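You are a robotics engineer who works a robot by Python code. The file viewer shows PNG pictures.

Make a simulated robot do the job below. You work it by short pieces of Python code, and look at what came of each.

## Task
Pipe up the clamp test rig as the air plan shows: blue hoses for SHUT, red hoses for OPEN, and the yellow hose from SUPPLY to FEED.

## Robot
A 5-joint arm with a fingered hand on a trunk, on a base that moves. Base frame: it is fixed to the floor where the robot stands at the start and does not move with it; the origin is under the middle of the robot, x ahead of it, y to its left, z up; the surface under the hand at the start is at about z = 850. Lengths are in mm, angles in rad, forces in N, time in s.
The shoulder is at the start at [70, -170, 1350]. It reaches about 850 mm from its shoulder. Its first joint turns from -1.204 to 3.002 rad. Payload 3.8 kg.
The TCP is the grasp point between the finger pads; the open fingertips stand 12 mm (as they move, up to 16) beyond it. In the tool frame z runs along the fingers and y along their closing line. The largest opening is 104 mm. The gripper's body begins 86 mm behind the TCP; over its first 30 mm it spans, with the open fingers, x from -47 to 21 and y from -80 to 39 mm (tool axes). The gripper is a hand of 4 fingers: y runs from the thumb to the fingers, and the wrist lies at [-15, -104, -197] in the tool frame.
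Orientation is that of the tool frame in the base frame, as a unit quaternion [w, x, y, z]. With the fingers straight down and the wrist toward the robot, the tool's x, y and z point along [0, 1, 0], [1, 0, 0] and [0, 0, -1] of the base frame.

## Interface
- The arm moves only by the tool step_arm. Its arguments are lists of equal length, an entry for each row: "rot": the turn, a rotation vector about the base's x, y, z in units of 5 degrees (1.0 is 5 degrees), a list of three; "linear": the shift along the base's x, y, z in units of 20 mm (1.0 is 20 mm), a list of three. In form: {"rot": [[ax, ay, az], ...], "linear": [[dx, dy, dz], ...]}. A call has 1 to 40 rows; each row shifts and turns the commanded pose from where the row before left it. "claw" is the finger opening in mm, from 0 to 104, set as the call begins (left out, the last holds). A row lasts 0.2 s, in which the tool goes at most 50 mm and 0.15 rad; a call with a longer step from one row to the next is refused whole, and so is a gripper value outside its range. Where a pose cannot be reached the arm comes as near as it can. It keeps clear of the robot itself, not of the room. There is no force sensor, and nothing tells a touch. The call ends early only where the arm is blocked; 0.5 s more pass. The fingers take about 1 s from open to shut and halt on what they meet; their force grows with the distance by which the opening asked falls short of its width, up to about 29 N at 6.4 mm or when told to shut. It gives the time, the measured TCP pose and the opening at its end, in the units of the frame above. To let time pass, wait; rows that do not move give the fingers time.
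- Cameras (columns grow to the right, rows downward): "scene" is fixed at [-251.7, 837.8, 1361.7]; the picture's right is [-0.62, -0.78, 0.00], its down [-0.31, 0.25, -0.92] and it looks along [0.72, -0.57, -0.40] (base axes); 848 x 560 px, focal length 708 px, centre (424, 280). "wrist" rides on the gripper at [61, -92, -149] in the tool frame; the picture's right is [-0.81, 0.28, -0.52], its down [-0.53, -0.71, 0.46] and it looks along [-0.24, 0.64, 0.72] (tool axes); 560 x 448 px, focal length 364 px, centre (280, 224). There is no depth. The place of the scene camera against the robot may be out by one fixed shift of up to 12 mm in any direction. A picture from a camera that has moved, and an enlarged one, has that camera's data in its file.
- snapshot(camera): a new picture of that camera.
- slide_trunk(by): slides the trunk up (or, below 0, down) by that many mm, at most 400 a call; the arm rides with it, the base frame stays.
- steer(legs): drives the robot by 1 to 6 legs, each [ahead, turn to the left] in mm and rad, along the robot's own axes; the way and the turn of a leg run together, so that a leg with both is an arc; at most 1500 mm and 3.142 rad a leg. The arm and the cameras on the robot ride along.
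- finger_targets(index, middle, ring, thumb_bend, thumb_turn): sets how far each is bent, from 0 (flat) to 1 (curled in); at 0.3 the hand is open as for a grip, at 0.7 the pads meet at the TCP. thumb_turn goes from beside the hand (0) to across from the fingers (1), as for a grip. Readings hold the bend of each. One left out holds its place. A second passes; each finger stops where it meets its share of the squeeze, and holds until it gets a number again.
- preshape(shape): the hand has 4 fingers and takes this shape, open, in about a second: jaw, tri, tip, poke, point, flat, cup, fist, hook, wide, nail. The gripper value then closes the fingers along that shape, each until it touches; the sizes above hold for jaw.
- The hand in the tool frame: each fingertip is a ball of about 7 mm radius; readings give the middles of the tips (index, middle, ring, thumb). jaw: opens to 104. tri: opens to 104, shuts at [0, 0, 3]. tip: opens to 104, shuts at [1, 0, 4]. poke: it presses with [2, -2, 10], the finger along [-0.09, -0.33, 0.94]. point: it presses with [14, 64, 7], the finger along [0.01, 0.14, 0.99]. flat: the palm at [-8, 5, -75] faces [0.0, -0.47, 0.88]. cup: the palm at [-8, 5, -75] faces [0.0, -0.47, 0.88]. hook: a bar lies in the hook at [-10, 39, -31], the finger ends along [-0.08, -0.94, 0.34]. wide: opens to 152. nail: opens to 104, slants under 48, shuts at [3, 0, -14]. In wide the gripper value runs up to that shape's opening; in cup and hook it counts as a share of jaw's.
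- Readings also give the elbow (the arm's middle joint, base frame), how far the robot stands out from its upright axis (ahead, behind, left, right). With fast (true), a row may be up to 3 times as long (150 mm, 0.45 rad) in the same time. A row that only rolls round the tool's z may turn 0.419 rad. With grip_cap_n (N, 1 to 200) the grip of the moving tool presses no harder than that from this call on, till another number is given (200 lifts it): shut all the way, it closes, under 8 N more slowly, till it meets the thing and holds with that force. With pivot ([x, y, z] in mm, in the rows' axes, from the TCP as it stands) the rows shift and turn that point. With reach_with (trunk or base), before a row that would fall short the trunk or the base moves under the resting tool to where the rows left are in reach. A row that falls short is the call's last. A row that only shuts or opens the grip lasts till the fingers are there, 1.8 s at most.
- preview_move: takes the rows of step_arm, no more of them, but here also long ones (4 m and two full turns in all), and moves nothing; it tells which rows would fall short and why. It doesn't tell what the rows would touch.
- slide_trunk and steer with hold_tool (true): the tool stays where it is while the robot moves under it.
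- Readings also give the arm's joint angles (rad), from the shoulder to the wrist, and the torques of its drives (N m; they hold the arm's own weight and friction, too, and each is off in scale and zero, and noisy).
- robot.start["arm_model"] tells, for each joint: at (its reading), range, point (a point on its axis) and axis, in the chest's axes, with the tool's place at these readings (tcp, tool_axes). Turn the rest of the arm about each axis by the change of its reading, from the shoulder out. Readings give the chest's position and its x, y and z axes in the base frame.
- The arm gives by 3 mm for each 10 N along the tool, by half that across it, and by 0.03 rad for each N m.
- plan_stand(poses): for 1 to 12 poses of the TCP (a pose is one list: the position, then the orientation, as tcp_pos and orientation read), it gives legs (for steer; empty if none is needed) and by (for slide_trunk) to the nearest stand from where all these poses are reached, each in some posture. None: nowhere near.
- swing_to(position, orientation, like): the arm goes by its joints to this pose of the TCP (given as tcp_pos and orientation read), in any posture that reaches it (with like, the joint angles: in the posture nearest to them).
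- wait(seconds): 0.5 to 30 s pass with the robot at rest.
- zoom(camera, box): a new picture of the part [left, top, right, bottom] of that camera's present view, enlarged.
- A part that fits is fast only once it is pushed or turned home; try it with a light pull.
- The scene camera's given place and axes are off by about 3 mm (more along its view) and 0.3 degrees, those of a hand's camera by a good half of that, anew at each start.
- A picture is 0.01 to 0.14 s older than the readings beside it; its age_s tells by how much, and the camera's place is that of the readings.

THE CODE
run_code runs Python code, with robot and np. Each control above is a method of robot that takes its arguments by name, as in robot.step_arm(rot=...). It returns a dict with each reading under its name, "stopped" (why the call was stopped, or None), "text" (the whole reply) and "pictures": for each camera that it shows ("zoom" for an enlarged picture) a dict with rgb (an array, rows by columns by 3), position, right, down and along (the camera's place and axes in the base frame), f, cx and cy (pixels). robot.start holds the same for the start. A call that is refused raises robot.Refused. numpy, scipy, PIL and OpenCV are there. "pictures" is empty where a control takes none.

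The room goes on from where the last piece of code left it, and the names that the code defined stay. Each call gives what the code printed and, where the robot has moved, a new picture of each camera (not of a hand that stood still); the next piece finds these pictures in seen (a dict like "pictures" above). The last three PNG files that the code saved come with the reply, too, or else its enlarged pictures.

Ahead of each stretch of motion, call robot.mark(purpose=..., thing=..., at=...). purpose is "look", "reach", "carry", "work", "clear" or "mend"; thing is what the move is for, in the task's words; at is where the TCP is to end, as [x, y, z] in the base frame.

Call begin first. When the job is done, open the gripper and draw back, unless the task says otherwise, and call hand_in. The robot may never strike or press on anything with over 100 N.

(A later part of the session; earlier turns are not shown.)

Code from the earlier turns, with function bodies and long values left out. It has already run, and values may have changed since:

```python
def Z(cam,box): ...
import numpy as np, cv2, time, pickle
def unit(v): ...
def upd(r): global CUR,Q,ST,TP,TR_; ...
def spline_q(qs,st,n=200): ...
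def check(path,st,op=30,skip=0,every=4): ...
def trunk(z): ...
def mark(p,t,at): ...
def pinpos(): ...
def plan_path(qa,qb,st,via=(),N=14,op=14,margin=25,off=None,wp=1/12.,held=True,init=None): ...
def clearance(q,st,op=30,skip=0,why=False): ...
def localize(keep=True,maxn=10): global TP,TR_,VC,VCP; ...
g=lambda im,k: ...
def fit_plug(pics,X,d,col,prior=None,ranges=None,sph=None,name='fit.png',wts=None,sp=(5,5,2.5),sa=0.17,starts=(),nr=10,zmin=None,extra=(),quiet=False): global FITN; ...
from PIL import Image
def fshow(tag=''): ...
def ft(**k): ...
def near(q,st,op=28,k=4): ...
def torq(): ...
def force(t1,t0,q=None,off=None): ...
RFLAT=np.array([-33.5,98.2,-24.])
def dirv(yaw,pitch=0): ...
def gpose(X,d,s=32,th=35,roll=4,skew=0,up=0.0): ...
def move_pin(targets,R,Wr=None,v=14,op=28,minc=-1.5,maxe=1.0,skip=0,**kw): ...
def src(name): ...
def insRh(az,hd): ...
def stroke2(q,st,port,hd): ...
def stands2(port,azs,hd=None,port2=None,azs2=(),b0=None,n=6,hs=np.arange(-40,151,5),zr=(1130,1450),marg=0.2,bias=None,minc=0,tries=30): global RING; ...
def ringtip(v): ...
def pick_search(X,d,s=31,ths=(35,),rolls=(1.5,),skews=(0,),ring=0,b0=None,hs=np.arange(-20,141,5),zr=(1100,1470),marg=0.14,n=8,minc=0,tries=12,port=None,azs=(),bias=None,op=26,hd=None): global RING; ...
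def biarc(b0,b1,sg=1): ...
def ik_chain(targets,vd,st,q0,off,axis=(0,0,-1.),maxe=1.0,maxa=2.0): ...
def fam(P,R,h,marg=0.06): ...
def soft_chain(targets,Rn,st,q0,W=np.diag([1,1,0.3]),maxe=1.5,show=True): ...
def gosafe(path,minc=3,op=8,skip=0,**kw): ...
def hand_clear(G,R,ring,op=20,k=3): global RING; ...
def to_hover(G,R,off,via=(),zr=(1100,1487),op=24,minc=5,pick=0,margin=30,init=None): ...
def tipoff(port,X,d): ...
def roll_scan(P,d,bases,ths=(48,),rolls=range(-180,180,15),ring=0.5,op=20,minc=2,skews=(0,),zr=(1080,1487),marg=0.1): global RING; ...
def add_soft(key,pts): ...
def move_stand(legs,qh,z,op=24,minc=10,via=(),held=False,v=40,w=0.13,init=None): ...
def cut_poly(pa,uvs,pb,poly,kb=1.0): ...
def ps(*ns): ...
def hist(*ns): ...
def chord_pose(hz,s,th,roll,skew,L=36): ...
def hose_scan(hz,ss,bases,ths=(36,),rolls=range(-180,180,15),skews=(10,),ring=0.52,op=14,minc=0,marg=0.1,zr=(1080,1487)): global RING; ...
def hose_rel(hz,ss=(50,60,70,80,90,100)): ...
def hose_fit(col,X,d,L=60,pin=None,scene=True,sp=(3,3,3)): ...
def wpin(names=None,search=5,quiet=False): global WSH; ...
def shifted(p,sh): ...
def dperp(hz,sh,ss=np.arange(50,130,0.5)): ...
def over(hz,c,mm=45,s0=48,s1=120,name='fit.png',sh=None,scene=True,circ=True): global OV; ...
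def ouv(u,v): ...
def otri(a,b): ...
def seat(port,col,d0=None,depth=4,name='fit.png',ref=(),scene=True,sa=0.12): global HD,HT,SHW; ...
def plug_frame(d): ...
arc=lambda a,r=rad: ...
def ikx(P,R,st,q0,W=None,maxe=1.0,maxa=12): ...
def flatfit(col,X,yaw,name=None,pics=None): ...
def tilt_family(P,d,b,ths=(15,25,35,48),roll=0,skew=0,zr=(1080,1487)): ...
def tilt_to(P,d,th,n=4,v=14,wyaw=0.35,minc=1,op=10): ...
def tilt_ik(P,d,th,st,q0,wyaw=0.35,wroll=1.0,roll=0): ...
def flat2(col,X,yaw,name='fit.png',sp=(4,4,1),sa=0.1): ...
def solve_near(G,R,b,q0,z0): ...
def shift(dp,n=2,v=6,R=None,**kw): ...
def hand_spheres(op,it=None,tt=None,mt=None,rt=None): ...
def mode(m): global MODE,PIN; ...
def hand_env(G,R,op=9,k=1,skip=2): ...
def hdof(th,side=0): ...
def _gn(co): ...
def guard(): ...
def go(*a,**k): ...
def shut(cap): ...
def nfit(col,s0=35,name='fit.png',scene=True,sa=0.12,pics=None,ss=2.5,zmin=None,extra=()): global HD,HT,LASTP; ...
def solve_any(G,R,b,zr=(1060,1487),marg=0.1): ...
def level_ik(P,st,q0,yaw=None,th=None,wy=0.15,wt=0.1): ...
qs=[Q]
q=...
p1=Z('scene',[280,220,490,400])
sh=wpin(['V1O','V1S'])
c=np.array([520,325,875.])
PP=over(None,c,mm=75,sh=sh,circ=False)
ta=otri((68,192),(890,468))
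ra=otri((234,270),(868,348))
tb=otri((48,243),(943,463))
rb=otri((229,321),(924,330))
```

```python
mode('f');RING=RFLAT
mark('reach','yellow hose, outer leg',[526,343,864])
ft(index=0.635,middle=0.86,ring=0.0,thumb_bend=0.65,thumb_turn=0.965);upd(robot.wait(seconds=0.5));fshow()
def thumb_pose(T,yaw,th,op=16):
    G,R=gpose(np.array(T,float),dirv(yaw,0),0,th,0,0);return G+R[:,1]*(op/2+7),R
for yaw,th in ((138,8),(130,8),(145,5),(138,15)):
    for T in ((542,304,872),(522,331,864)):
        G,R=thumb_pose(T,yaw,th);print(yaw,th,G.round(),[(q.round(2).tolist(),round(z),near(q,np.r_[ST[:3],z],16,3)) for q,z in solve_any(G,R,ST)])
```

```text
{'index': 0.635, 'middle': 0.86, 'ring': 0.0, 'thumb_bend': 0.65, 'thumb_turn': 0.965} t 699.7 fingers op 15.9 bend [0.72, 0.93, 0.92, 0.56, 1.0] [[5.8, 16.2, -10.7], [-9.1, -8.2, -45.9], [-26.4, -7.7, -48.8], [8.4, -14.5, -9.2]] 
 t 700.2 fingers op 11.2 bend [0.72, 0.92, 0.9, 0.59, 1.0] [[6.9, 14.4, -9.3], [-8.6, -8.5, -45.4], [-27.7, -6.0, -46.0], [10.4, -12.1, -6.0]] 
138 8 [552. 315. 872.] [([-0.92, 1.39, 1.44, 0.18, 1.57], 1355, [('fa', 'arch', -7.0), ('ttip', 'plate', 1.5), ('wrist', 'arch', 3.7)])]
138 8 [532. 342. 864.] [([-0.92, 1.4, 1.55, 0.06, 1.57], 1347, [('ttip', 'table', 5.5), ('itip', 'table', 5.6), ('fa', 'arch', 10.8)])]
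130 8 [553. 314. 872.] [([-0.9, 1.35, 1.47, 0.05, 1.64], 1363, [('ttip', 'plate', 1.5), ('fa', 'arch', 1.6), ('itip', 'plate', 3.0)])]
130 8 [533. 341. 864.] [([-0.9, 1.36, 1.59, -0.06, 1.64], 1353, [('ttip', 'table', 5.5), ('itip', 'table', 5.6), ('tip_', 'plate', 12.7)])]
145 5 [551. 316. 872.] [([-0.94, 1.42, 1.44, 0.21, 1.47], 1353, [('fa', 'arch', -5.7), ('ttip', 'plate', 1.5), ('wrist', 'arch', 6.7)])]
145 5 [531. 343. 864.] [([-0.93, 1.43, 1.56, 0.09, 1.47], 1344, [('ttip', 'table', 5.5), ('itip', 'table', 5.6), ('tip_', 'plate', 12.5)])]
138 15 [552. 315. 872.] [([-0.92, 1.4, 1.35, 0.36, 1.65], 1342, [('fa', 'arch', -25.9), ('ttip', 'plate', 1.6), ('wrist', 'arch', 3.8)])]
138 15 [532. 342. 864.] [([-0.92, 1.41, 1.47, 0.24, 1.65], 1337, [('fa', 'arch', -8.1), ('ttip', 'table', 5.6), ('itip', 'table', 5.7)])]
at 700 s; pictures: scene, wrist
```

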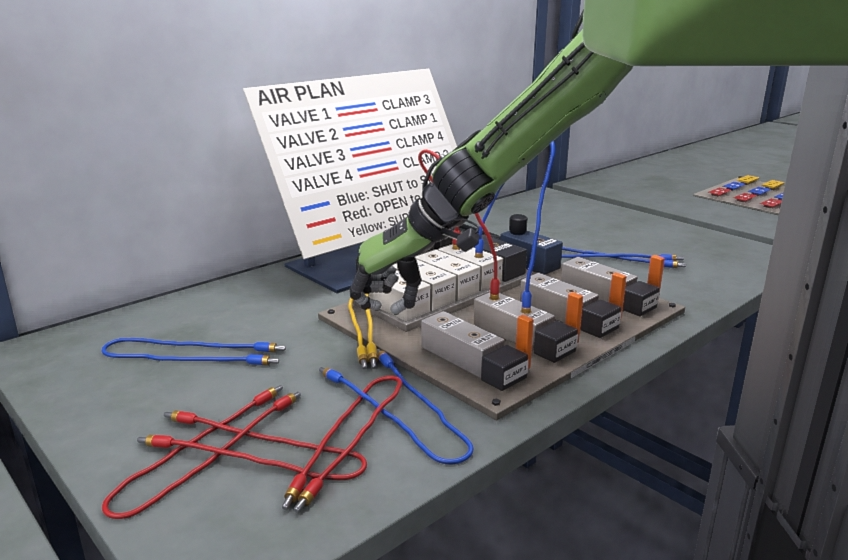

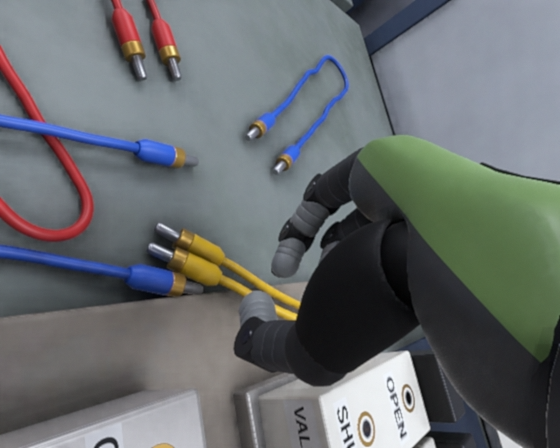

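```python
import time, inspect
for n in ['ft','fshow','shut','mode','go','gosafe','move_pin','shift','tilt_to','to_hover','move_stand','trunk','drive','mark','upd','thumb_pose']:
    try: ps(n)
    except Exception as e: print(n,e)
```

```text
None
None
None
('lib67.py', "def mode(m):\n    global MODE,PIN\n    MODE=m;PIN=(PINN if m=='nail' else PINF).copy()")
('lib8.py', "def go(path,claw=None,cap=None,dry=False,quiet=False,**kw):\n    qs=time_path(np.array(path),ST,**kw);lin,rot=rows_of(qs,ST)\n    if dry:\n        r=robot.preview_move(rot=rot[:40],linear=lin[:40]);print(len(lin),'rows;',r['text'].split('\\n')[0][:300]);return\n    goal=fk(qs[-1],ST)[:2];off=TP-fk(qs[0],ST)[0]\n    for i in range(0,len(lin),40):\n        a=dict(rot=rot[i:i+40],linear=lin[i:i+40])\n        if claw is not None and i==0:a['claw']=float(claw)\n        if cap is not None and i==0:a['grip_cap_n']=float(cap)\n        r=upd(robot.step_arm(**a))\n        if r['stopped']:break\n    if not quiet or r['stopped']:\n        status(r);print('   rows',len(lin),'end err',(TP-goal[0]-off).round(1).tolist(),np.degrees(Rot.from_matrix(TR_@goal[1].T).as_rotvec()).round(2).tolist())\n    return r")
('lib54.py', "def gosafe(path,minc=3,op=8,skip=0,**kw):\n    c=check(path,ST,op,skip)\n    if c[0]<minc or c[1]<10: raise RuntimeError('too close: not moved')\n    return go(path,**kw)")
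('lib40.py', 'def move_pin(targets,R,Wr=None,v=14,op=28,minc=-1.5,maxe=1.0,skip=0,**kw):\n    """the pinch point (as measured) through the targets, the orientation as near R as the arm can; refuses a bad plan"""\n    Rm=R@TR_.T@fk(Q,ST)[1];off=mpin()-pinpos();qs=[Q];es=[]\n    for a in targets:\n        q,e,er=ik5b(np.array(a)+off,Rm,ST,qs[-1],Wr,PIN);qs.append(q);es.append(e)\n    print(\'end err\',round(max(es),1),er.round(1),near(qs[-1],ST,op,3))\n    path=spline_q(qs,ST);c=check(path,ST,op,skip)\n    if max(es)>maxe or c[0]<minc or c[1]<5: raise RuntimeError(\'bad plan, not moved\')\n    return go(path,v=v,acc=6,v1=4,**kw)')
('lib66.py', 'def shift(dp,n=2,v=6,R=None,**kw):\n    """a short straight shift of the hand, no clearance test"""\n    t,R0,_,_=fk(Q,ST);R=R0 if R is None else R;qs=[Q]\n    for u in np.linspace(0,1,n+1)[1:]: qs.append(ikx(t+R0@PIN+np.array(dp)*u,R,ST,qs[-1],maxa=8))\n    return go(spline_q(qs,ST),v=v,w=0.06,acc=4,v1=3,quiet=True,**kw)')
('lib66.py', 'def tilt_to(P,d,th,n=4,v=14,wyaw=0.35,minc=1,op=10):\n    th0=np.degrees(np.arctan2((TR_.T@d)[2],(TR_.T@d)[0]));P0=mpin();off=mpin()-pinpos();qs=[Q]\n    for u in np.linspace(0,1,n+1)[1:]:\n        q,e,inf=tilt_ik(P0+(np.array(P)+off-P0)*min(1,u*1.3),d,th0+(th-th0)*u,ST,qs[-1],wyaw);qs.append(q);assert e<1,e\n    print(inf,q.round(2));gosafe(spline_q(qs,ST),minc=minc,op=op,v=v,w=0.09,acc=5,v1=4)')
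('lib56.py', 'def to_hover(G,R,off,via=(),zr=(1100,1487),op=24,minc=5,pick=0,margin=30,init=None):\n    """trunk to the height of the exact grasp, and the arm to a hover; the order that keeps higher is taken"""\n    sol=solve_all(G-R@PIN,R,ST,zr,0.06);assert sol,\'no posture\'\n    qg,zg=sorted(sol,key=lambda s:posture_cost(s[0])+np.abs(s[0]-Q).max()/3)[pick];st=np.r_[ST[:3],zg]\n    qh,e,er=ik5b(G+off,R,st,qg,None,PIN);print(\'trunk\',round(zg),\'grasp\',qg.round(2),\'hover\',qh.round(2),round(e,1),er.round(1),near(qg,st,op,3));assert e<2\n    if zg>ST[3]-25:\n        path=plan_path(Q,qh,st,via=via,op=op,held=False,margin=margin,init=init);c=check(path,st,op);assert c[0]>minc and c[1]>10\n        trunk(zg);u=np.linspace(0,1,len(path))[:,None];go(path+(Q-path[0])*(1-u),v=40,w=0.13)\n    else:\n        path=plan_path(Q,qh,ST,via=via,op=op,held=False,margin=margin,init=init);c=check(path,ST,op)\n        cz=min(clearance(qh,np.r_[ST[:3],z],op)[0] for z in np.linspace(ST[3],zg,12));print(\'trunk way\',round(cz));assert c[0]>minc and c[1]>10 and cz>minc\n        go(path,v=40,w=0.13);trunk(zg)\n    return qg')
('lib59.py', 'def move_stand(legs,qh,z,op=24,minc=10,via=(),held=False,v=40,w=0.13,init=None):\n    """arm to its next posture in free air, then the drive, then the trunk"""\n    path=plan_path(Q,qh,ST,via=via,op=op,held=held,margin=40,init=init);c=check(path,ST,op)\n    p=leg_path(ST,legs,10) if len(legs) else np.array([ST[:3]]);cd=min(clearance(qh,np.r_[a[:3],ST[3]],op)[0] for a in p);cb=base_clear(p[:,0],p[:,1],p[:,2]).min()\n    cz=min(clearance(qh,np.r_[p[-1][:3],a],op)[0] for a in np.linspace(ST[3],z,12));print(\'drive clear\',round(cd),\'base\',round(cb),\'trunk way\',round(cz),\'hand\',mpin(qh,ST).round(),mpin(qh,np.r_[p[-1][:3],z]).round())\n    assert c[0]>minc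 and c[1]>10 and cd>minc and cb>20 and cz>minc\n    go(path,v=v,w=w)\n    if len(legs): drive(legs)\n    if abs(z-ST[3])>4: trunk(z)')
('lib8.py', "def trunk(z):\n    dz=float(z-ST[3])\n    while abs(dz)>0.5:\n        d=float(np.clip(dz,-400,400));r=upd(robot.slide_trunk(by=d));dz-=d\n        if r['stopped']:break\n    status(CUR)")
('lib8.py', 'def drive(legs):\n    r=upd(robot.steer(legs=[[float(a),float(b)] for a,b in legs]));status(r);return r')
('lib8.py', 'def mark(p,t,at): robot.mark(purpose=p,thing=t,at=[float(round(a,1)) for a in at])')
('lib7.py', "def upd(r):\n    global CUR,ST,Q,TP,TR_\n    CUR=r;c=r['chest position'];a=r['chest axes'][0]\n    ST=np.array([c[0],c[1],np.arctan2(a[1],a[0]),c[2]]);Q=np.array(r['joint angles'])[JI]\n    TP=np.array(r['tcp_pos'],float);TR_=quat2R(r['orientation'])\n    return r")
None
at 700 s; pictures: none, as the robot has not moved
```

```python
r=robot.snapshot(camera='scene'); 
from PIL import Image
Image.fromarray(r['pictures']['scene']['rgb']).save('a.png')
r2=robot.snapshot(camera='wrist'); Image.fromarray(r2['pictures']['wrist']['rgb']).save('b.png')
print(r2['text'][:1500])
for n in ['snap','Z','zoom_at','topview','tiles','wcam']: ps(n)
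```

```text
taken
('lib14.py', "def snap():\n    global WF,SF\n    WF=robot.snapshot(camera='wrist')['pictures']['wrist'];SF=robot.snapshot(camera='scene')['pictures']['scene']")
None
('lib9.py', "def zoom_at(cam,full,X,mm=60,maxz=6):\n    f=fix(full);uv=proj(f,X);dist=(np.array(X)-f['position'])@f['along']\n    H,W=(560,848) if cam=='scene' else (448,560)\n    if dist<20 or not(0<uv[0]<W and 0<uv[1]<H): return None\n    h=min(max(mm*f['f']/dist,H/maxz),H);w=h*W/H\n    l=np.clip(uv[0]-w/2,0,W-w);t=np.clip(uv[1]-h/2,0,H-h)\n    return Z(cam,[l,t,l+w,t+h])")
('lib4.py', "def topview(pics,xr,yr,z,res=0.6,name='top.png',grid=50,fix=None):\n    X=np.arange(xr[1],xr[0],-res);Y=np.arange(yr[1],yr[0],-res)\n    G=np.stack(np.meshgrid(X,Y,indexing='ij')+(np.full((len(X),len(Y)),float(z)),),-1) if isinstance(np.meshgrid(X,Y),tuple) else np.stack(np.meshgrid(X,Y,indexing='ij')+[np.full((len(X),len(Y)),float(z))],-1)\n    out=np.zeros(G.shape,np.uint8)\n    for p in pics:\n        if fix: p=fix(p)\n        uv=(proj(p,G)-0.5).astype(np.float32);H,W=p['rgb'].shape[:2]\n        m=(uv[...,0]>=0)&(uv[...,0]<=W-1)&(uv[...,1]>=0)&(uv[...,1]<=H-1)&((G-p['position'])@p['along']>0)\n        out[m]=cv2.remap(p['rgb'],uv[...,0],uv[...,1],cv2.INTER_LINEAR)[m]\n    I=Image.fromarray(out);d=ImageDraw.Draw(I)\n    for x in range(int(np.ceil(xr[0]/grid)*grid),int(xr[1]),grid):\n        d.text((0,(xr[1]-x)/res-5),str(x),fill=(255,255,0))\n        for y in range(int(np.ceil(yr[0]/grid)*grid),int(yr[1]),grid):\n            u,v=(yr[1]-y)/res,(xr[1]-x)/res; d.line([u-3,v,u+3,v],fill=(255,255,255));d.line([u,v-3,u,v+3],fill=(255,255,255))\n    for y in range(int(np.ceil(yr[0]/grid)*grid),int(yr[1]),grid): d.text(((yr[1]-y)/res-10,0),str(y),fill=(255,255,0))\n    I.save(name); return out")
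('lib4.py', "def tiles(box,zf=4.0):\n    w,h=848/zf,560/zf; out=[]\n    nx=int(np.ceil((box[2]-box[0])/(w-4)));ny=int(np.ceil((box[3]-box[1])/(h-4)))\n    for i in range(nx):\n        for j in range(ny):\n            l=min(max(0,box[0]+i*(w-4)),848-w);t=min(max(0,box[1]+j*(h-4)),560-h)\n            out.append(Z('scene',[l,t,l+w,t+h]))\n    return out")
('lib26.py', 'def wcam():\n    """the hand camera\'s place as the readings give it, with no picture"""\n    R=quat2R(CUR[\'orientation\'])@_R0.T;P=np.array(CUR[\'tcp_pos\'])\n    return dict(position=P+R@(W0[\'position\']-_P0),right=R@W0[\'right\'],down=R@W0[\'down\'],along=R@W0[\'along\'],f=W0[\'f\'],cx=280.,cy=224.)')
at 700 s; pictures: a.png, b.png
```

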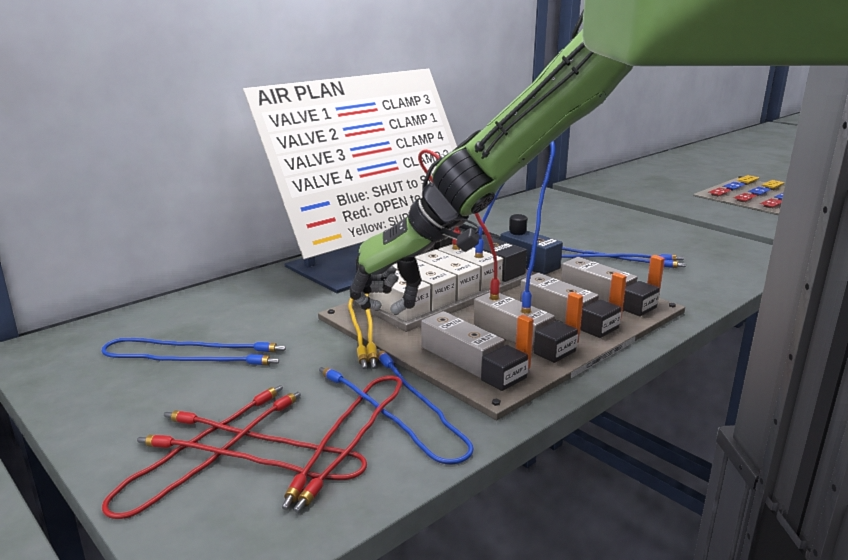

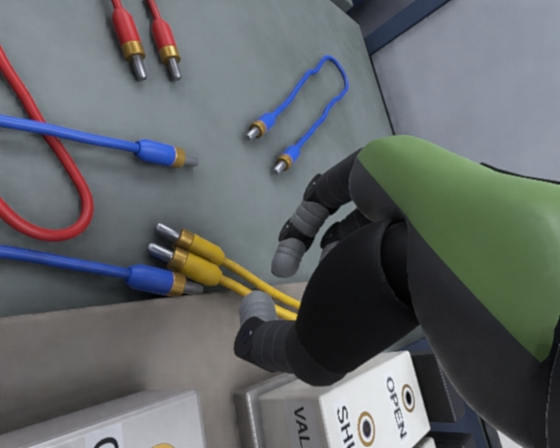

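```python
import glob,os,re
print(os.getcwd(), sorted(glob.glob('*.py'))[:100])
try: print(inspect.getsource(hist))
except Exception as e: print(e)
print(src('hist'))
for n in ['ft','fshow','shut','thumb_pose','Z']:
    f=globals()[n]; print(n,f.__code__.co_filename,f.__code__.co_firstlineno)
```

```text
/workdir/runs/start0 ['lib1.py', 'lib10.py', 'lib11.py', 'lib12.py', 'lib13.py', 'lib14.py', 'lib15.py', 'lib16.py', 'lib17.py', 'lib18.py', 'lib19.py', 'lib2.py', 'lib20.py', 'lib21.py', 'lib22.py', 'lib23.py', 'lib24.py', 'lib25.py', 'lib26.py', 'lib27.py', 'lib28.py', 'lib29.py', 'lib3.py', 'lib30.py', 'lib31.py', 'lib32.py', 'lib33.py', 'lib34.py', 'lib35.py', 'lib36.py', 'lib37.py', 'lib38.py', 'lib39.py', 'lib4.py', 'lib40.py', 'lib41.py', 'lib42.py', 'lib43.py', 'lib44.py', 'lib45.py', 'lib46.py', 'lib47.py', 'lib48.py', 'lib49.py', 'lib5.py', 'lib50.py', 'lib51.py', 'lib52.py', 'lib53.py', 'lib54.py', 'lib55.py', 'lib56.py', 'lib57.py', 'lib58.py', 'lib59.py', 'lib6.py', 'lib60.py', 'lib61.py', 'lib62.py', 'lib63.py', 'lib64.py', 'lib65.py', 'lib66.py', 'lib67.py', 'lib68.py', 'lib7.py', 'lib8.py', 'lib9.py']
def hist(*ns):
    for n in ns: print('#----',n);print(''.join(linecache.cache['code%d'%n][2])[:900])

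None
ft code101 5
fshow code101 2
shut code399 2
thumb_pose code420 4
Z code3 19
at 700 s; pictures: none, as the robot has not moved
```

```python
import linecache
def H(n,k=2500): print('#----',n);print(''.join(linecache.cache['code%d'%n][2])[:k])
ks=sorted(int(k[4:]) for k in linecache.cache if re.match(r'code\d+$',k));print(ks[-12:])
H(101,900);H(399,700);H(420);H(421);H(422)
```

```text
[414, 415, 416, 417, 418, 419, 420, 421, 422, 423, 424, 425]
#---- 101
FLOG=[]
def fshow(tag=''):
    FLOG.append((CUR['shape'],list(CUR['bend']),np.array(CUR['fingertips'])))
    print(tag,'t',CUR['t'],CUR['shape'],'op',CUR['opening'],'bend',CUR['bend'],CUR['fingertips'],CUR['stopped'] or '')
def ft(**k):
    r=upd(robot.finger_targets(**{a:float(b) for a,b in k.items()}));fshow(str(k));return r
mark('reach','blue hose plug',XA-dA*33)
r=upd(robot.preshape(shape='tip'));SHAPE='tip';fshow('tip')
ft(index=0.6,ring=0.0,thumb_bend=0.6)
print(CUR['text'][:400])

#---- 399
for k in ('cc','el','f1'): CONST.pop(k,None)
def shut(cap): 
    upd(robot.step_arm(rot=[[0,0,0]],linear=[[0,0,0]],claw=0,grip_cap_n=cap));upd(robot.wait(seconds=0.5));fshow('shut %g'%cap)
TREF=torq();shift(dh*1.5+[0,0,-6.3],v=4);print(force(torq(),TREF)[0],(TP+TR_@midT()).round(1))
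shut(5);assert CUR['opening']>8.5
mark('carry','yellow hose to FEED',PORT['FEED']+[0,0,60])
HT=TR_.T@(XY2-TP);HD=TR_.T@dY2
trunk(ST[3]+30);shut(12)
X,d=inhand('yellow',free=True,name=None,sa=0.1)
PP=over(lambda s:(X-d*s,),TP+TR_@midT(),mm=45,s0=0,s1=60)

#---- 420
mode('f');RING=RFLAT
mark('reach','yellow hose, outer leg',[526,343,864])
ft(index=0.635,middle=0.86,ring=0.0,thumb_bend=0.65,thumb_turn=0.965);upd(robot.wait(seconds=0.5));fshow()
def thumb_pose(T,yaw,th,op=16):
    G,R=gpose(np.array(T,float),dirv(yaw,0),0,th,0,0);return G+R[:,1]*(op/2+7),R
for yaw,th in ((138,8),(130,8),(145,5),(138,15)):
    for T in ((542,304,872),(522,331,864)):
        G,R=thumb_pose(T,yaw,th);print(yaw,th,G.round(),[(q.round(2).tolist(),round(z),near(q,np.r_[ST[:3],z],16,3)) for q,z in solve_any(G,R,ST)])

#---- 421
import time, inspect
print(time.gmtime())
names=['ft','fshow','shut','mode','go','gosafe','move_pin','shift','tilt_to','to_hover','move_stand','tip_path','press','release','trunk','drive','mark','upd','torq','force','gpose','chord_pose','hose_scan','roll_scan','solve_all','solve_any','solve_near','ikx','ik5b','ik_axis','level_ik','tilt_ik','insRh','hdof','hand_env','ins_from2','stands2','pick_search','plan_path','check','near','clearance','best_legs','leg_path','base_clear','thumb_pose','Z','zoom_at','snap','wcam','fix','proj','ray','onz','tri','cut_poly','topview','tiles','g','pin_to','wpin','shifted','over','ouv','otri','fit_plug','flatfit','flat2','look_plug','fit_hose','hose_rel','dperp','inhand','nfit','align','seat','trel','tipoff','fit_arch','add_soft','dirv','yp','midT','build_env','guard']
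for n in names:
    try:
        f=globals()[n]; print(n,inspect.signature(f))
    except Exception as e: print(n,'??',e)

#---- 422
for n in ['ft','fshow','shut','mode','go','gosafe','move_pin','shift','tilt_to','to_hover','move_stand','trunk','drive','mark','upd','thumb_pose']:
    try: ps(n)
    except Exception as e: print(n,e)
at 700 s; pictures: none, as the robot has not moved
```

```python
for n in ['gpose','chord_pose','solve_any','ikx','ik5b','tilt_ik','insRh','hdof','near','check','clearance','over','ouv','otri','mpin','pinpos','midT','guard','build_env']:
    try:
        s=src(n); print(s[1] if s else n+' none')
    except Exception as e: print(n,e)
```

```text
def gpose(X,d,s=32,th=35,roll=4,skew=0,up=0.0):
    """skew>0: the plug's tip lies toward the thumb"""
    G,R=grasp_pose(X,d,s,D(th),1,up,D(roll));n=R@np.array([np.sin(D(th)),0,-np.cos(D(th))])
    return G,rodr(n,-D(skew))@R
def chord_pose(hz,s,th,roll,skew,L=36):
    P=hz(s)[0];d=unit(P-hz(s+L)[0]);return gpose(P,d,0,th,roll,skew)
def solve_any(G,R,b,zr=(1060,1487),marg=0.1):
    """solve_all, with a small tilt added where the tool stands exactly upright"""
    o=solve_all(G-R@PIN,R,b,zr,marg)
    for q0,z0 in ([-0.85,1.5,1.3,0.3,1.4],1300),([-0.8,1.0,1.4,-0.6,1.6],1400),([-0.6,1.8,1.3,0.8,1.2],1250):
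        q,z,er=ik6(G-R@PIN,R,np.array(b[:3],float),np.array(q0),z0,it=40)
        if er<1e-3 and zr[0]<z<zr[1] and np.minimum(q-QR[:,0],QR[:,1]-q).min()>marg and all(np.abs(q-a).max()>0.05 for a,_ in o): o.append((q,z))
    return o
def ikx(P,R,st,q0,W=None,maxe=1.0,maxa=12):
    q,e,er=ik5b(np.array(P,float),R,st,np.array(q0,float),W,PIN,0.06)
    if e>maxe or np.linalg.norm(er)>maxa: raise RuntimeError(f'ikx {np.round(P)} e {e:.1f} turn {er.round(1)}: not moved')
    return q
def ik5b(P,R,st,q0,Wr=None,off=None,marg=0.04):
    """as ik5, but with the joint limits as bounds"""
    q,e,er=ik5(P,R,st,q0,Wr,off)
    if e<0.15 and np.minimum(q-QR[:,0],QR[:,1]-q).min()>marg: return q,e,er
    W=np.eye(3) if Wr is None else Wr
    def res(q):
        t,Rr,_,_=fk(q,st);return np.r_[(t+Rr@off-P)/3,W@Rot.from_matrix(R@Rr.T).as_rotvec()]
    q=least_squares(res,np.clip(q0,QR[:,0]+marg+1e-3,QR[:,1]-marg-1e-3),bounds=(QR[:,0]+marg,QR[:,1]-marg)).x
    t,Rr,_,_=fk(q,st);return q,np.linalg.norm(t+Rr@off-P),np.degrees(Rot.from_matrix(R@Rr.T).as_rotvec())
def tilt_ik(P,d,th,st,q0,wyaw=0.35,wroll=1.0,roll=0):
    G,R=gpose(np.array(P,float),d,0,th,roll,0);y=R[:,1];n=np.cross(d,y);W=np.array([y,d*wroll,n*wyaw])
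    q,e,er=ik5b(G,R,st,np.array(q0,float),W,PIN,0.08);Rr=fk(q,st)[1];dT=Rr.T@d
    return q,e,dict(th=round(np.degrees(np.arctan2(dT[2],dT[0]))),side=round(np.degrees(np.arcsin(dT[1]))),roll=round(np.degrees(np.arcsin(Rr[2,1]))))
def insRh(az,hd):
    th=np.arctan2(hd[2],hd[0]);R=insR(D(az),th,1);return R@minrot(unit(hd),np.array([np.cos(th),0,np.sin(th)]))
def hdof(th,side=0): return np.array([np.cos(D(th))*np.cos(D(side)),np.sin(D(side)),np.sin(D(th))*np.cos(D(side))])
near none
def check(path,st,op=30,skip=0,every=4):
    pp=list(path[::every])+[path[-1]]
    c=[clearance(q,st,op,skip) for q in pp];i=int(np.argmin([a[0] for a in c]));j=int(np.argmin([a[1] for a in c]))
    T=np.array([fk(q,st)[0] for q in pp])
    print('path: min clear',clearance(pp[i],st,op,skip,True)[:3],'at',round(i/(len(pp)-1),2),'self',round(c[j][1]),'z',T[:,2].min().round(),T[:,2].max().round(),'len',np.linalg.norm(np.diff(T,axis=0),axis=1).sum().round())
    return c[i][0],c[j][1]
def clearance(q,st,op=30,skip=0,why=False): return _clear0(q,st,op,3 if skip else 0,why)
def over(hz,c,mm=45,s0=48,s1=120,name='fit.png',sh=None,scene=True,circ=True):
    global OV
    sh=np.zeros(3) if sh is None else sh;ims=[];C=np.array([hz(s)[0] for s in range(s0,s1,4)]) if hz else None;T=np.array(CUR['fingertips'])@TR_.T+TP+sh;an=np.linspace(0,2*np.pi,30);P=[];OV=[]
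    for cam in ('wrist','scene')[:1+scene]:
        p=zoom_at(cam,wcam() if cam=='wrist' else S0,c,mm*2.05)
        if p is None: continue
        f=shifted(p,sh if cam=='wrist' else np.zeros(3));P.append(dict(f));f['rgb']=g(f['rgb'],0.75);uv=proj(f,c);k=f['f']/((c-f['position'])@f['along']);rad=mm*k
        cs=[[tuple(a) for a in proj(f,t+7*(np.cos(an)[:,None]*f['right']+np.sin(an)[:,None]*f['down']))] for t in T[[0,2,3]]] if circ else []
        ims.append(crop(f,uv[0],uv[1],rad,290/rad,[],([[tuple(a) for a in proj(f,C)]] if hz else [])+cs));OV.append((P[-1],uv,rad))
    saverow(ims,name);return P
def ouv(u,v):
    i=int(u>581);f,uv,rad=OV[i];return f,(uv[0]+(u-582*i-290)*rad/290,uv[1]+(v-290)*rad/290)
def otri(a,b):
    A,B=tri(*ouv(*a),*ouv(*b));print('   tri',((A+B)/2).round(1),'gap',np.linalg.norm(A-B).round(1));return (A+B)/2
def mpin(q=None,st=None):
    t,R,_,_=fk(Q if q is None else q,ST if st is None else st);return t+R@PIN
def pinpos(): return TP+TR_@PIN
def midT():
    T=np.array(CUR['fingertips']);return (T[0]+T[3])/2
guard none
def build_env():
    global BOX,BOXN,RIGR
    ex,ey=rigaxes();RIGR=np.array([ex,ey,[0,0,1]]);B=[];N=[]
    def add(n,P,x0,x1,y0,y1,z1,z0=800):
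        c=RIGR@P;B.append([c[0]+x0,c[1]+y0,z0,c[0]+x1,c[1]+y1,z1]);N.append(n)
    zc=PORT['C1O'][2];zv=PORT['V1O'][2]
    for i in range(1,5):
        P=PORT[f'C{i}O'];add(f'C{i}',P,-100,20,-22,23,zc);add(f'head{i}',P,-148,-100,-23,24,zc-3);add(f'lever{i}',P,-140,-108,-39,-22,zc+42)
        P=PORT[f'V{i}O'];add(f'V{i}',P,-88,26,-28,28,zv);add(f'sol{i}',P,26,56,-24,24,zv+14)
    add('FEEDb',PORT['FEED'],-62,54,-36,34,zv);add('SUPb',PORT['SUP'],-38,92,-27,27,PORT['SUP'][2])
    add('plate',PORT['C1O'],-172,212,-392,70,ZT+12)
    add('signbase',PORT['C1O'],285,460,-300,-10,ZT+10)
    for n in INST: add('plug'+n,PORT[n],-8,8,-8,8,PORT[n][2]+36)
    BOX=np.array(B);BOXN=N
at 700 s; pictures: none, as the robot has not moved
```

```python
for n in ['flat2','flatfit','look_plug','fit_hose','hose_rel','inhand','nfit','align','seat','trel','tipoff','wpin','tip_path','press','release','force','ins_from2','hose_scan']:
    try:
        s=src(n); print(s[1] if s else n+' none')
    except Exception as e: print(n,e)
```

```text
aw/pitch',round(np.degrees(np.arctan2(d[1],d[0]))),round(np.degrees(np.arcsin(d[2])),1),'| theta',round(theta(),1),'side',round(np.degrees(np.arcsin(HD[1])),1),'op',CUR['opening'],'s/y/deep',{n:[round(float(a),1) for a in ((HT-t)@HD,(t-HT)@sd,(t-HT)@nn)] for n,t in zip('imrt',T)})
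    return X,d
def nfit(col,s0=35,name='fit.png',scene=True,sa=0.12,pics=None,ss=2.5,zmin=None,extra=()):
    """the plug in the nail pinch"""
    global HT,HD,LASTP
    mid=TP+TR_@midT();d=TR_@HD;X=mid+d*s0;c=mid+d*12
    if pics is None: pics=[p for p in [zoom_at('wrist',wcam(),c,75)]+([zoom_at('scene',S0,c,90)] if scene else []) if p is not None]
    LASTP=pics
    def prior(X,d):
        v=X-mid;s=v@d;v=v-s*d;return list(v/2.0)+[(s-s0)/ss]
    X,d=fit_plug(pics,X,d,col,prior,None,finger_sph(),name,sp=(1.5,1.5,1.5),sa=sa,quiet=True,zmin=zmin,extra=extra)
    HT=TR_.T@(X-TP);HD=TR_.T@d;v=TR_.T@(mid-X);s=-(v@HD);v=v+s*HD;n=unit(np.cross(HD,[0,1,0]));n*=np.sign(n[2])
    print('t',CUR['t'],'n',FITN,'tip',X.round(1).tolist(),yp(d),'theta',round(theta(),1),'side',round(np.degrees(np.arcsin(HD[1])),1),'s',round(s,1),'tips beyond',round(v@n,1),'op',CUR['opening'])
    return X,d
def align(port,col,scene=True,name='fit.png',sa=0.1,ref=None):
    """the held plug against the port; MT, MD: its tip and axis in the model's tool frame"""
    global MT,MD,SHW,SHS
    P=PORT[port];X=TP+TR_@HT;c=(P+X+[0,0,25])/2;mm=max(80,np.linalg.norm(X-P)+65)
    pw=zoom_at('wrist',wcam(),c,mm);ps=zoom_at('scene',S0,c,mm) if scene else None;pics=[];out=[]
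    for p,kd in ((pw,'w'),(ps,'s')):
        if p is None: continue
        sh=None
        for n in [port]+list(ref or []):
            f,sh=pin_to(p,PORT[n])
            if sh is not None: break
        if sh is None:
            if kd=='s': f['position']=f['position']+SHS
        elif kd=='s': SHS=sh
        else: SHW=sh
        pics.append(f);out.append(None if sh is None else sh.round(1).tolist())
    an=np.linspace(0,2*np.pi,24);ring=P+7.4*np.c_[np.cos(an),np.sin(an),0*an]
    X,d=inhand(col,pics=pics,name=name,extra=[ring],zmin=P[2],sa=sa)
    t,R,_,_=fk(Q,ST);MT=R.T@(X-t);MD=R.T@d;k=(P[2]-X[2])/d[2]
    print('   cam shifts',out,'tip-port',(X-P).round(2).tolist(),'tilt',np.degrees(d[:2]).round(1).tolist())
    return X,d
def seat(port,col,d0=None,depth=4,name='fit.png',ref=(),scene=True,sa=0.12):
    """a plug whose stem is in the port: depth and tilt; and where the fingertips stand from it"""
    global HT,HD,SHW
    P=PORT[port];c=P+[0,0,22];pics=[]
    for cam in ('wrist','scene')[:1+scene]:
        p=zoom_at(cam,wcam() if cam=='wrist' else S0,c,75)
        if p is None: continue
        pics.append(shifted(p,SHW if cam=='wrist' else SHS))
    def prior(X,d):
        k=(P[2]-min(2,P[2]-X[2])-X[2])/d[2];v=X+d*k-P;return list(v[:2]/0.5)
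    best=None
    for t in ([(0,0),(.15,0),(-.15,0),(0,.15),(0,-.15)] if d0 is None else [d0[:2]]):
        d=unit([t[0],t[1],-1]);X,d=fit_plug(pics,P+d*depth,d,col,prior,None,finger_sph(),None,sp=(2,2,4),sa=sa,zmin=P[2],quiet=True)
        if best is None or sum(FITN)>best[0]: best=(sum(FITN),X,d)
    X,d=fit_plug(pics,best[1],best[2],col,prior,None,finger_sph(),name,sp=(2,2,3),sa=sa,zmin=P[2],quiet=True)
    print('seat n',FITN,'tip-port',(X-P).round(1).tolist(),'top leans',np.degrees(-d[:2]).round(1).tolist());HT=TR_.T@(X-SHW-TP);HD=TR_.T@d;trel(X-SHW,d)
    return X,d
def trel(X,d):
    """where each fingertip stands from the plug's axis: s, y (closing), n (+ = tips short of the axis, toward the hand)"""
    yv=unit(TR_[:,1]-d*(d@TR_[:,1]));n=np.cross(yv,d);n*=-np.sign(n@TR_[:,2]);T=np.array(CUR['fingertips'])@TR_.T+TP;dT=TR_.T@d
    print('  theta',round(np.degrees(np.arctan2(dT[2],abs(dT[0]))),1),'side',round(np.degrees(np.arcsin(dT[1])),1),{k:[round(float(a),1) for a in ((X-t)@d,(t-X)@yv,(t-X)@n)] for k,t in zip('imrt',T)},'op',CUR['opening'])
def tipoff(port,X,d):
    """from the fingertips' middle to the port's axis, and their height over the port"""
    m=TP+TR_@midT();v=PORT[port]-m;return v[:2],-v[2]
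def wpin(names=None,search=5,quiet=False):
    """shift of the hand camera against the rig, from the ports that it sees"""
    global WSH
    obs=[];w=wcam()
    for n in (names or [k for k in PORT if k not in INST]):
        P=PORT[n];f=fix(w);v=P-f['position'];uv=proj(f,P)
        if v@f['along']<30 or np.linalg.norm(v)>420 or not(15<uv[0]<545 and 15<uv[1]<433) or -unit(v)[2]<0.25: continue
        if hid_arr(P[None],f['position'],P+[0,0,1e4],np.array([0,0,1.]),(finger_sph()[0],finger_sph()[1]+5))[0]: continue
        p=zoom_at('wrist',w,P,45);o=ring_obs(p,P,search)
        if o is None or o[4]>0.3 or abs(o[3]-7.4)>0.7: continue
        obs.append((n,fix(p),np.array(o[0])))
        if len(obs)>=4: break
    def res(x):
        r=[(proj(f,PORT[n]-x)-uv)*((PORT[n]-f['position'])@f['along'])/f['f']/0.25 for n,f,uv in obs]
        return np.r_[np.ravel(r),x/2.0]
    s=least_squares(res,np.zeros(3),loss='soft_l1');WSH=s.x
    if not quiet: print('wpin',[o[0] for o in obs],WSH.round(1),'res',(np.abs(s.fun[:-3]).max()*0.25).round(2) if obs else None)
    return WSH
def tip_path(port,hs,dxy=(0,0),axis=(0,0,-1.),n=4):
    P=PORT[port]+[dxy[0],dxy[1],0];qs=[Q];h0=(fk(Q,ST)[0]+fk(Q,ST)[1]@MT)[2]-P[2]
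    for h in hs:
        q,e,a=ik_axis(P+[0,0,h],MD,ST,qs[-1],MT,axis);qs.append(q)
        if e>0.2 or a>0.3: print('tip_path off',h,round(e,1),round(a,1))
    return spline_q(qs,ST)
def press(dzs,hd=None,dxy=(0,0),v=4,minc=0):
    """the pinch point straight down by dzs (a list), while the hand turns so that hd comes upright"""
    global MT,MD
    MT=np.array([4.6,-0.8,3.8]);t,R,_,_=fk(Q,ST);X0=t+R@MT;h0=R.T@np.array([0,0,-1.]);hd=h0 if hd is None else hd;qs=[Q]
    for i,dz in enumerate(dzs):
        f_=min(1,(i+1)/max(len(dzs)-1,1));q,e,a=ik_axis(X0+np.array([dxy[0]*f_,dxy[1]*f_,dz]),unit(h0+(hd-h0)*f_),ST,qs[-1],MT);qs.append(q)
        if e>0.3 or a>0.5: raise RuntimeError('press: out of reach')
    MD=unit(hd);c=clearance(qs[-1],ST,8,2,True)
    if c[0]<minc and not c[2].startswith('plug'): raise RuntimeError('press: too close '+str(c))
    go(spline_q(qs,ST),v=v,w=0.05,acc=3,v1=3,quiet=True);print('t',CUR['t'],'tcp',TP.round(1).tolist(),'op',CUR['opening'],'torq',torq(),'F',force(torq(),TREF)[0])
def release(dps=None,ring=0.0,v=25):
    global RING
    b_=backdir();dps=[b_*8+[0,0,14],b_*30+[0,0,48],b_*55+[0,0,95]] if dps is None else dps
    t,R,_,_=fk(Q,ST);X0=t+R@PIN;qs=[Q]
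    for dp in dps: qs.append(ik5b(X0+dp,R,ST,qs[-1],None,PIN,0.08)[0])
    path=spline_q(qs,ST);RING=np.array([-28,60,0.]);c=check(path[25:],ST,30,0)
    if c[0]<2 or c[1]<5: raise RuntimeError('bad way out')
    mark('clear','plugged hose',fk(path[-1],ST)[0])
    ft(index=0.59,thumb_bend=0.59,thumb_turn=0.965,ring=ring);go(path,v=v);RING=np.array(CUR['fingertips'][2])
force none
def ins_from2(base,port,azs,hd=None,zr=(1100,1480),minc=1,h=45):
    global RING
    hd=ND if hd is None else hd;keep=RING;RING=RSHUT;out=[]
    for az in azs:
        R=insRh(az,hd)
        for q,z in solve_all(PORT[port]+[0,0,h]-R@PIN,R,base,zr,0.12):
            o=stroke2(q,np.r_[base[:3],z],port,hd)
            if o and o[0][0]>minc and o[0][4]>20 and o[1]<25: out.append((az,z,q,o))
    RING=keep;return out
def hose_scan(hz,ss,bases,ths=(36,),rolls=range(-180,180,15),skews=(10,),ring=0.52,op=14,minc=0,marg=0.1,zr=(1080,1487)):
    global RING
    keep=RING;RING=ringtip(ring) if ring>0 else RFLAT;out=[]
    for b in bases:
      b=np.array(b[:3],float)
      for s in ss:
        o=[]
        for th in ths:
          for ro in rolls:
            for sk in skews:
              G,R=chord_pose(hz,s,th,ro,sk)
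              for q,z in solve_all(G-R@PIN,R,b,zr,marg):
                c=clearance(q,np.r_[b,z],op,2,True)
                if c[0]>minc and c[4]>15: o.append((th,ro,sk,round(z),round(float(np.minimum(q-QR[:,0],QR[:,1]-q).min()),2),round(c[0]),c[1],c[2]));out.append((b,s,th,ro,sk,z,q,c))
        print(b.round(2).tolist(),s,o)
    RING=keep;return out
at 700 s; pictures: none, as the robot has not moved
```

```python
fshow();print(ST,Q.round(2),TP,TR_.round(2))
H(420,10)
for yaw,th in ((138,8),(130,8),(145,5),(138,15),(130,20),(120,25)):
    for T in ((542,304,872),(522,331,864)):
        G,R=thumb_pose(T,yaw,th);print(yaw,th,G.round(),[(q.round(2).tolist(),round(z),near(q,np.r_[ST[:3],z],16,3)) for q,z in solve_any(G,R,ST)])
PP=over(None,np.array([525,320,866.]),mm=75,circ=False)
```

```text
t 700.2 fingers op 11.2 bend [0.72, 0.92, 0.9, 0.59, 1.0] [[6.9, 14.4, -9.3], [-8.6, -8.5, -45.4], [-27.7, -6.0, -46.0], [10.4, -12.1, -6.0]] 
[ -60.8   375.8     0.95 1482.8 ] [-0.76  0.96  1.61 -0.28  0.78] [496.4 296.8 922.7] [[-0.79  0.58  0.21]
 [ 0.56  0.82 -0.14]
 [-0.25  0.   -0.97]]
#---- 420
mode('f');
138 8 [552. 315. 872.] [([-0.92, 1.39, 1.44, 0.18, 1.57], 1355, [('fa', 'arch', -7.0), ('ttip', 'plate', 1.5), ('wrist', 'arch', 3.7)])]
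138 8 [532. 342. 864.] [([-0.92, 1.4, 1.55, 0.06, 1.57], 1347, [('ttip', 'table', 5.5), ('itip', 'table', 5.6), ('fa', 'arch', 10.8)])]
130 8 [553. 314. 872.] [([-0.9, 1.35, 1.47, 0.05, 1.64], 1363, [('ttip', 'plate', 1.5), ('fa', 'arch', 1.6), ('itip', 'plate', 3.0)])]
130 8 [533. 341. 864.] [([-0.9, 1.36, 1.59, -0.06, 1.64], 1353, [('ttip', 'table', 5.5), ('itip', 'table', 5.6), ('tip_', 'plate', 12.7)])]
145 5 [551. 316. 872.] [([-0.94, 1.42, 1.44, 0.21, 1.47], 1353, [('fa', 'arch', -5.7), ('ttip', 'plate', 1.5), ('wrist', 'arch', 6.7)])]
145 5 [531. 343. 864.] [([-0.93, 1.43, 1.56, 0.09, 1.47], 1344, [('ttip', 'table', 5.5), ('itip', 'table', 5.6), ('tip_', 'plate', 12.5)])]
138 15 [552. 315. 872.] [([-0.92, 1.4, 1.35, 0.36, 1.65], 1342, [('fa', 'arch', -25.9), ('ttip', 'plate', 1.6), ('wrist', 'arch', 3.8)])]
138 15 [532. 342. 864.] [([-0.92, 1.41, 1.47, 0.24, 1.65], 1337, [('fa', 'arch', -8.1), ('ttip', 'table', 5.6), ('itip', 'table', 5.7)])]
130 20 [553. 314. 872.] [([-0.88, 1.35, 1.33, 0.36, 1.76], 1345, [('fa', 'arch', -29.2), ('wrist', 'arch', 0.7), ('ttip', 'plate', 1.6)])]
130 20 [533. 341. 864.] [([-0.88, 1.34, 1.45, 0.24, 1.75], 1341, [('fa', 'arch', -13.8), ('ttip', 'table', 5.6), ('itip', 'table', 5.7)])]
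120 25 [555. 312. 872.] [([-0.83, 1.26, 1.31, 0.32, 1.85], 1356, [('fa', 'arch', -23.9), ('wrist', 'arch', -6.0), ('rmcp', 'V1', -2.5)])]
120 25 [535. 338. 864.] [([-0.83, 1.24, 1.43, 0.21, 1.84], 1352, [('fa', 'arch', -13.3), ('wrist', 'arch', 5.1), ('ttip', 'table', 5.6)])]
at 700 s; pictures: fit.png
```

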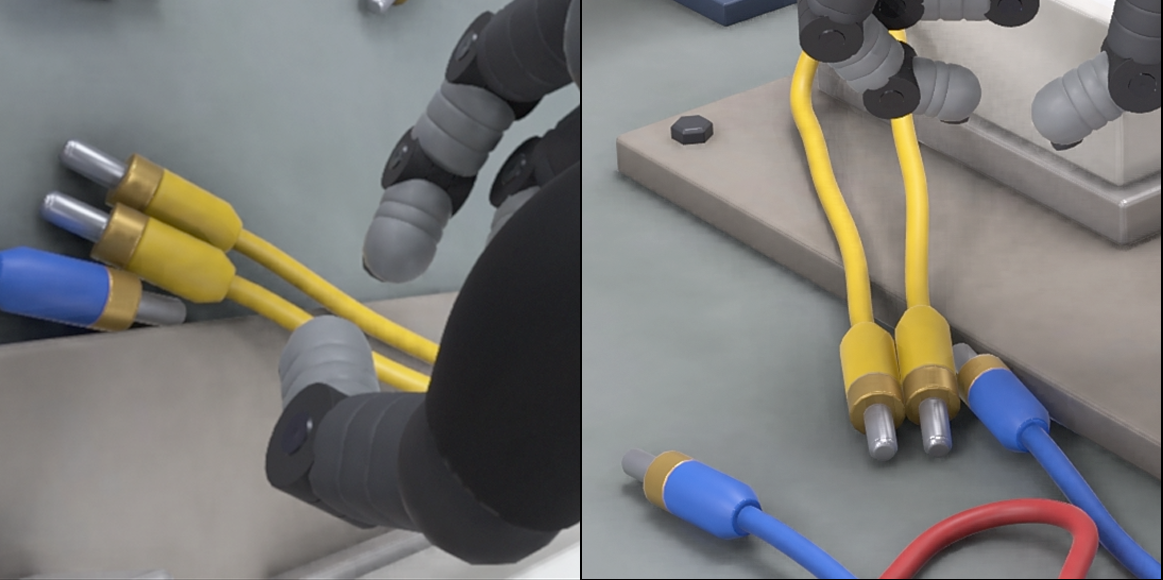

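```python
mark('reach','yellow hose, outer leg',[533,341,864])
G,R=thumb_pose((542,304,871),130,8);(qg,zg),=solve_any(G,R,ST)
st=np.r_[ST[:3],zg];qh=ikx(G+[0,0,0],R,st,qg)
path=plan_path(Q,qh,ST,op=30,held=False,margin=25);check(path,ST,30)
gosafe(path,minc=3,op=30,v=30,w=0.12,cap=200)
fshow('after')
```

```text
path: min clear (24.5, 'ttip', 'C1') at 0.0 self 209 z 923.0 994.0 len 94.0
path: min clear (24.5, 'ttip', 'C1') at 0.0 self 209 z 923.0 994.0 len 94.0
t 702.7 stopped None tcp [558.0, 309.4, 996.1] op 16.6 st [-62.3, 374.8, 0.949, 1483.8] q [-0.9, 1.35, 1.48, 0.05, 1.64] model-meas [-2.0, -1.2, -1.0] 0.11
   joints allow a turn about the tool's z of : [0.175, 0.0]
   rows 10 end err [0.7, 0.6, 2.2] [-0.12, -0.09, -0.2]
after t 702.7 fingers op 16.6 bend [0.63, 0.86, 0.27, 0.64, 0.99] [[6.2, 16.5, 3.6], [-8.6, -14.6, -30.4], [-30.6, 65.1, -12.2], [3.7, -14.9, 3.2]]
at 703 s; pictures: scene, wrist
```

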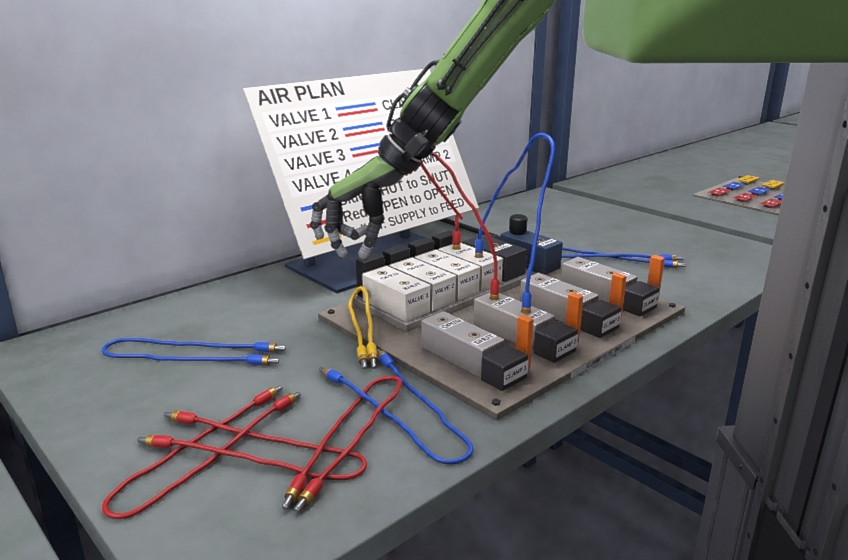

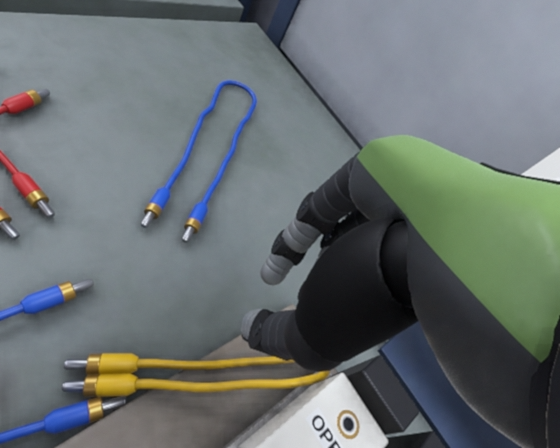

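```python
trunk(zg+32);fshow()
sh=wpin()
PP=over(None,np.array([540,308,868.]),mm=55,sh=sh)
print(TP+sh+np.array(CUR['fingertips'])@TR_.T)
```

```text
t 704.3 stopped None tcp [556.4, 308.4, 905.6] op 16.6 st [-62.2, 375.0, 0.949, 1394.6] q [-0.9, 1.35, 1.48, 0.05, 1.63] model-meas [-0.5, -1.1, -0.8] 0.11
 t 704.3 fingers op 16.6 bend [0.63, 0.86, 0.06, 0.65, 0.99] [[6.2, 16.5, 3.6], [-8.6, -14.6, -30.4], [-32.7, 91.7, -19.0], [3.7, -14.9, 3.2]] 
wpin [] [0. 0. 0.] res None
[[564.83 324.06 902.88]
 [553.2  289.37 934.56]
 [649.17 340.31 920.24]
 [542.34 302.   902.9 ]]
at 704 s; pictures: scene, wrist, fit.png
```

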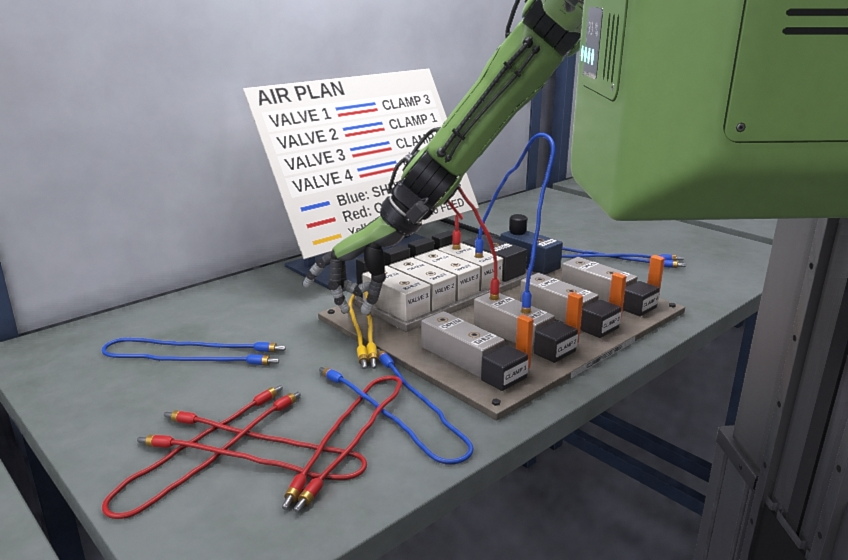

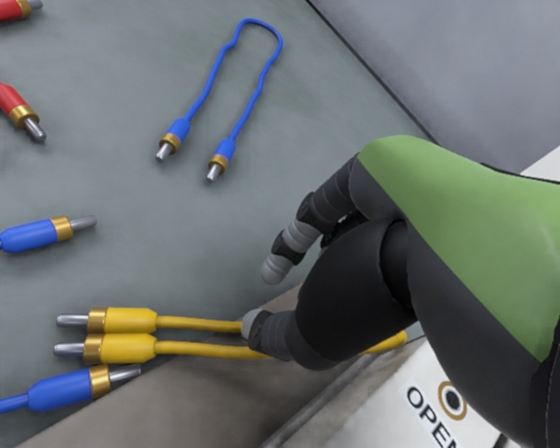

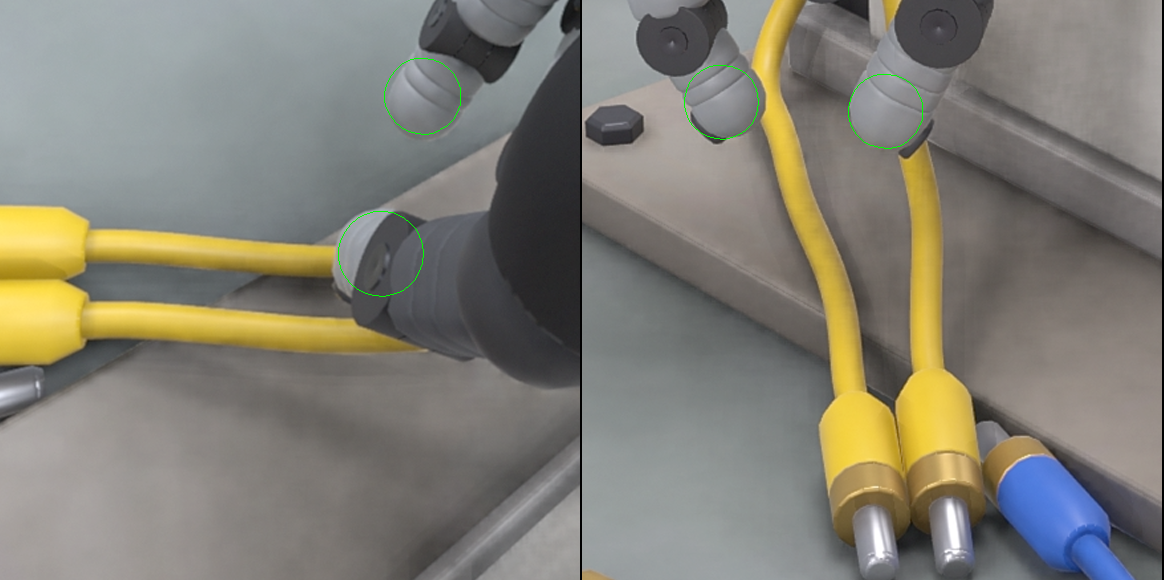

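```python
def thumb(): return TP+TR_@np.array(CUR['fingertips'][3])
def index(): return TP+TR_@np.array(CUR['fingertips'][0])
TREF=torq();trunk(ST[3]-(thumb()[2]-871.5));print(force(torq(),TREF)[0],thumb())
t0=thumb();p0=pinpos()
move_pin([p0+np.array(a)-t0 for a in ((539,308,871),(533,317,871),(527,326,869.5),(522,333,865))],TR_,v=10,op=16,minc=-1)
print(force(torq(),TREF)[0],thumb(),index())
PP=over(None,np.array([520,330,865.]),mm=65)
```

```text
t 705.3 stopped None tcp [557.0, 309.9, 877.5] op 16.9 st [-63.0, 374.9, 0.949, 1363.9] q [-0.91, 1.36, 1.48, 0.04, 1.65] model-meas [-0.6, -1.5, -1.1] 0.13
[-1.  -2.4 11.8] [541.53 303.14 874.74]
end err 0.0 [-2.2  3.6  1. ] [('ttip', 'table', 4.6), ('itip', 'table', 6.7), ('tip_', 'plate', 11.7)]
path: min clear (-0.9, 'ttip', 'plate') at 0.3 self 243 z 867.0 876.0 len 38.0
t 707.2 stopped None tcp [537.3, 336.8, 863.5] op 15.9 st [-61.8, 375.4, 0.949, 1364.0] q [-0.82, 1.22, 1.58, -0.1, 1.5] model-meas [-0.9, 1.1, 0.8] 0.16
   joints allow a turn about the tool's z of : [0.175, 0.0]
   rows 6 end err [0.1, -2.8, -4.3] [-0.11, -0.21, -0.17]
[ 2.2  1.7 -3.5] [523.47 331.31 860.6 ] [546.19 352.35 861.85]
at 707 s; pictures: scene, wrist, fit.png
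```

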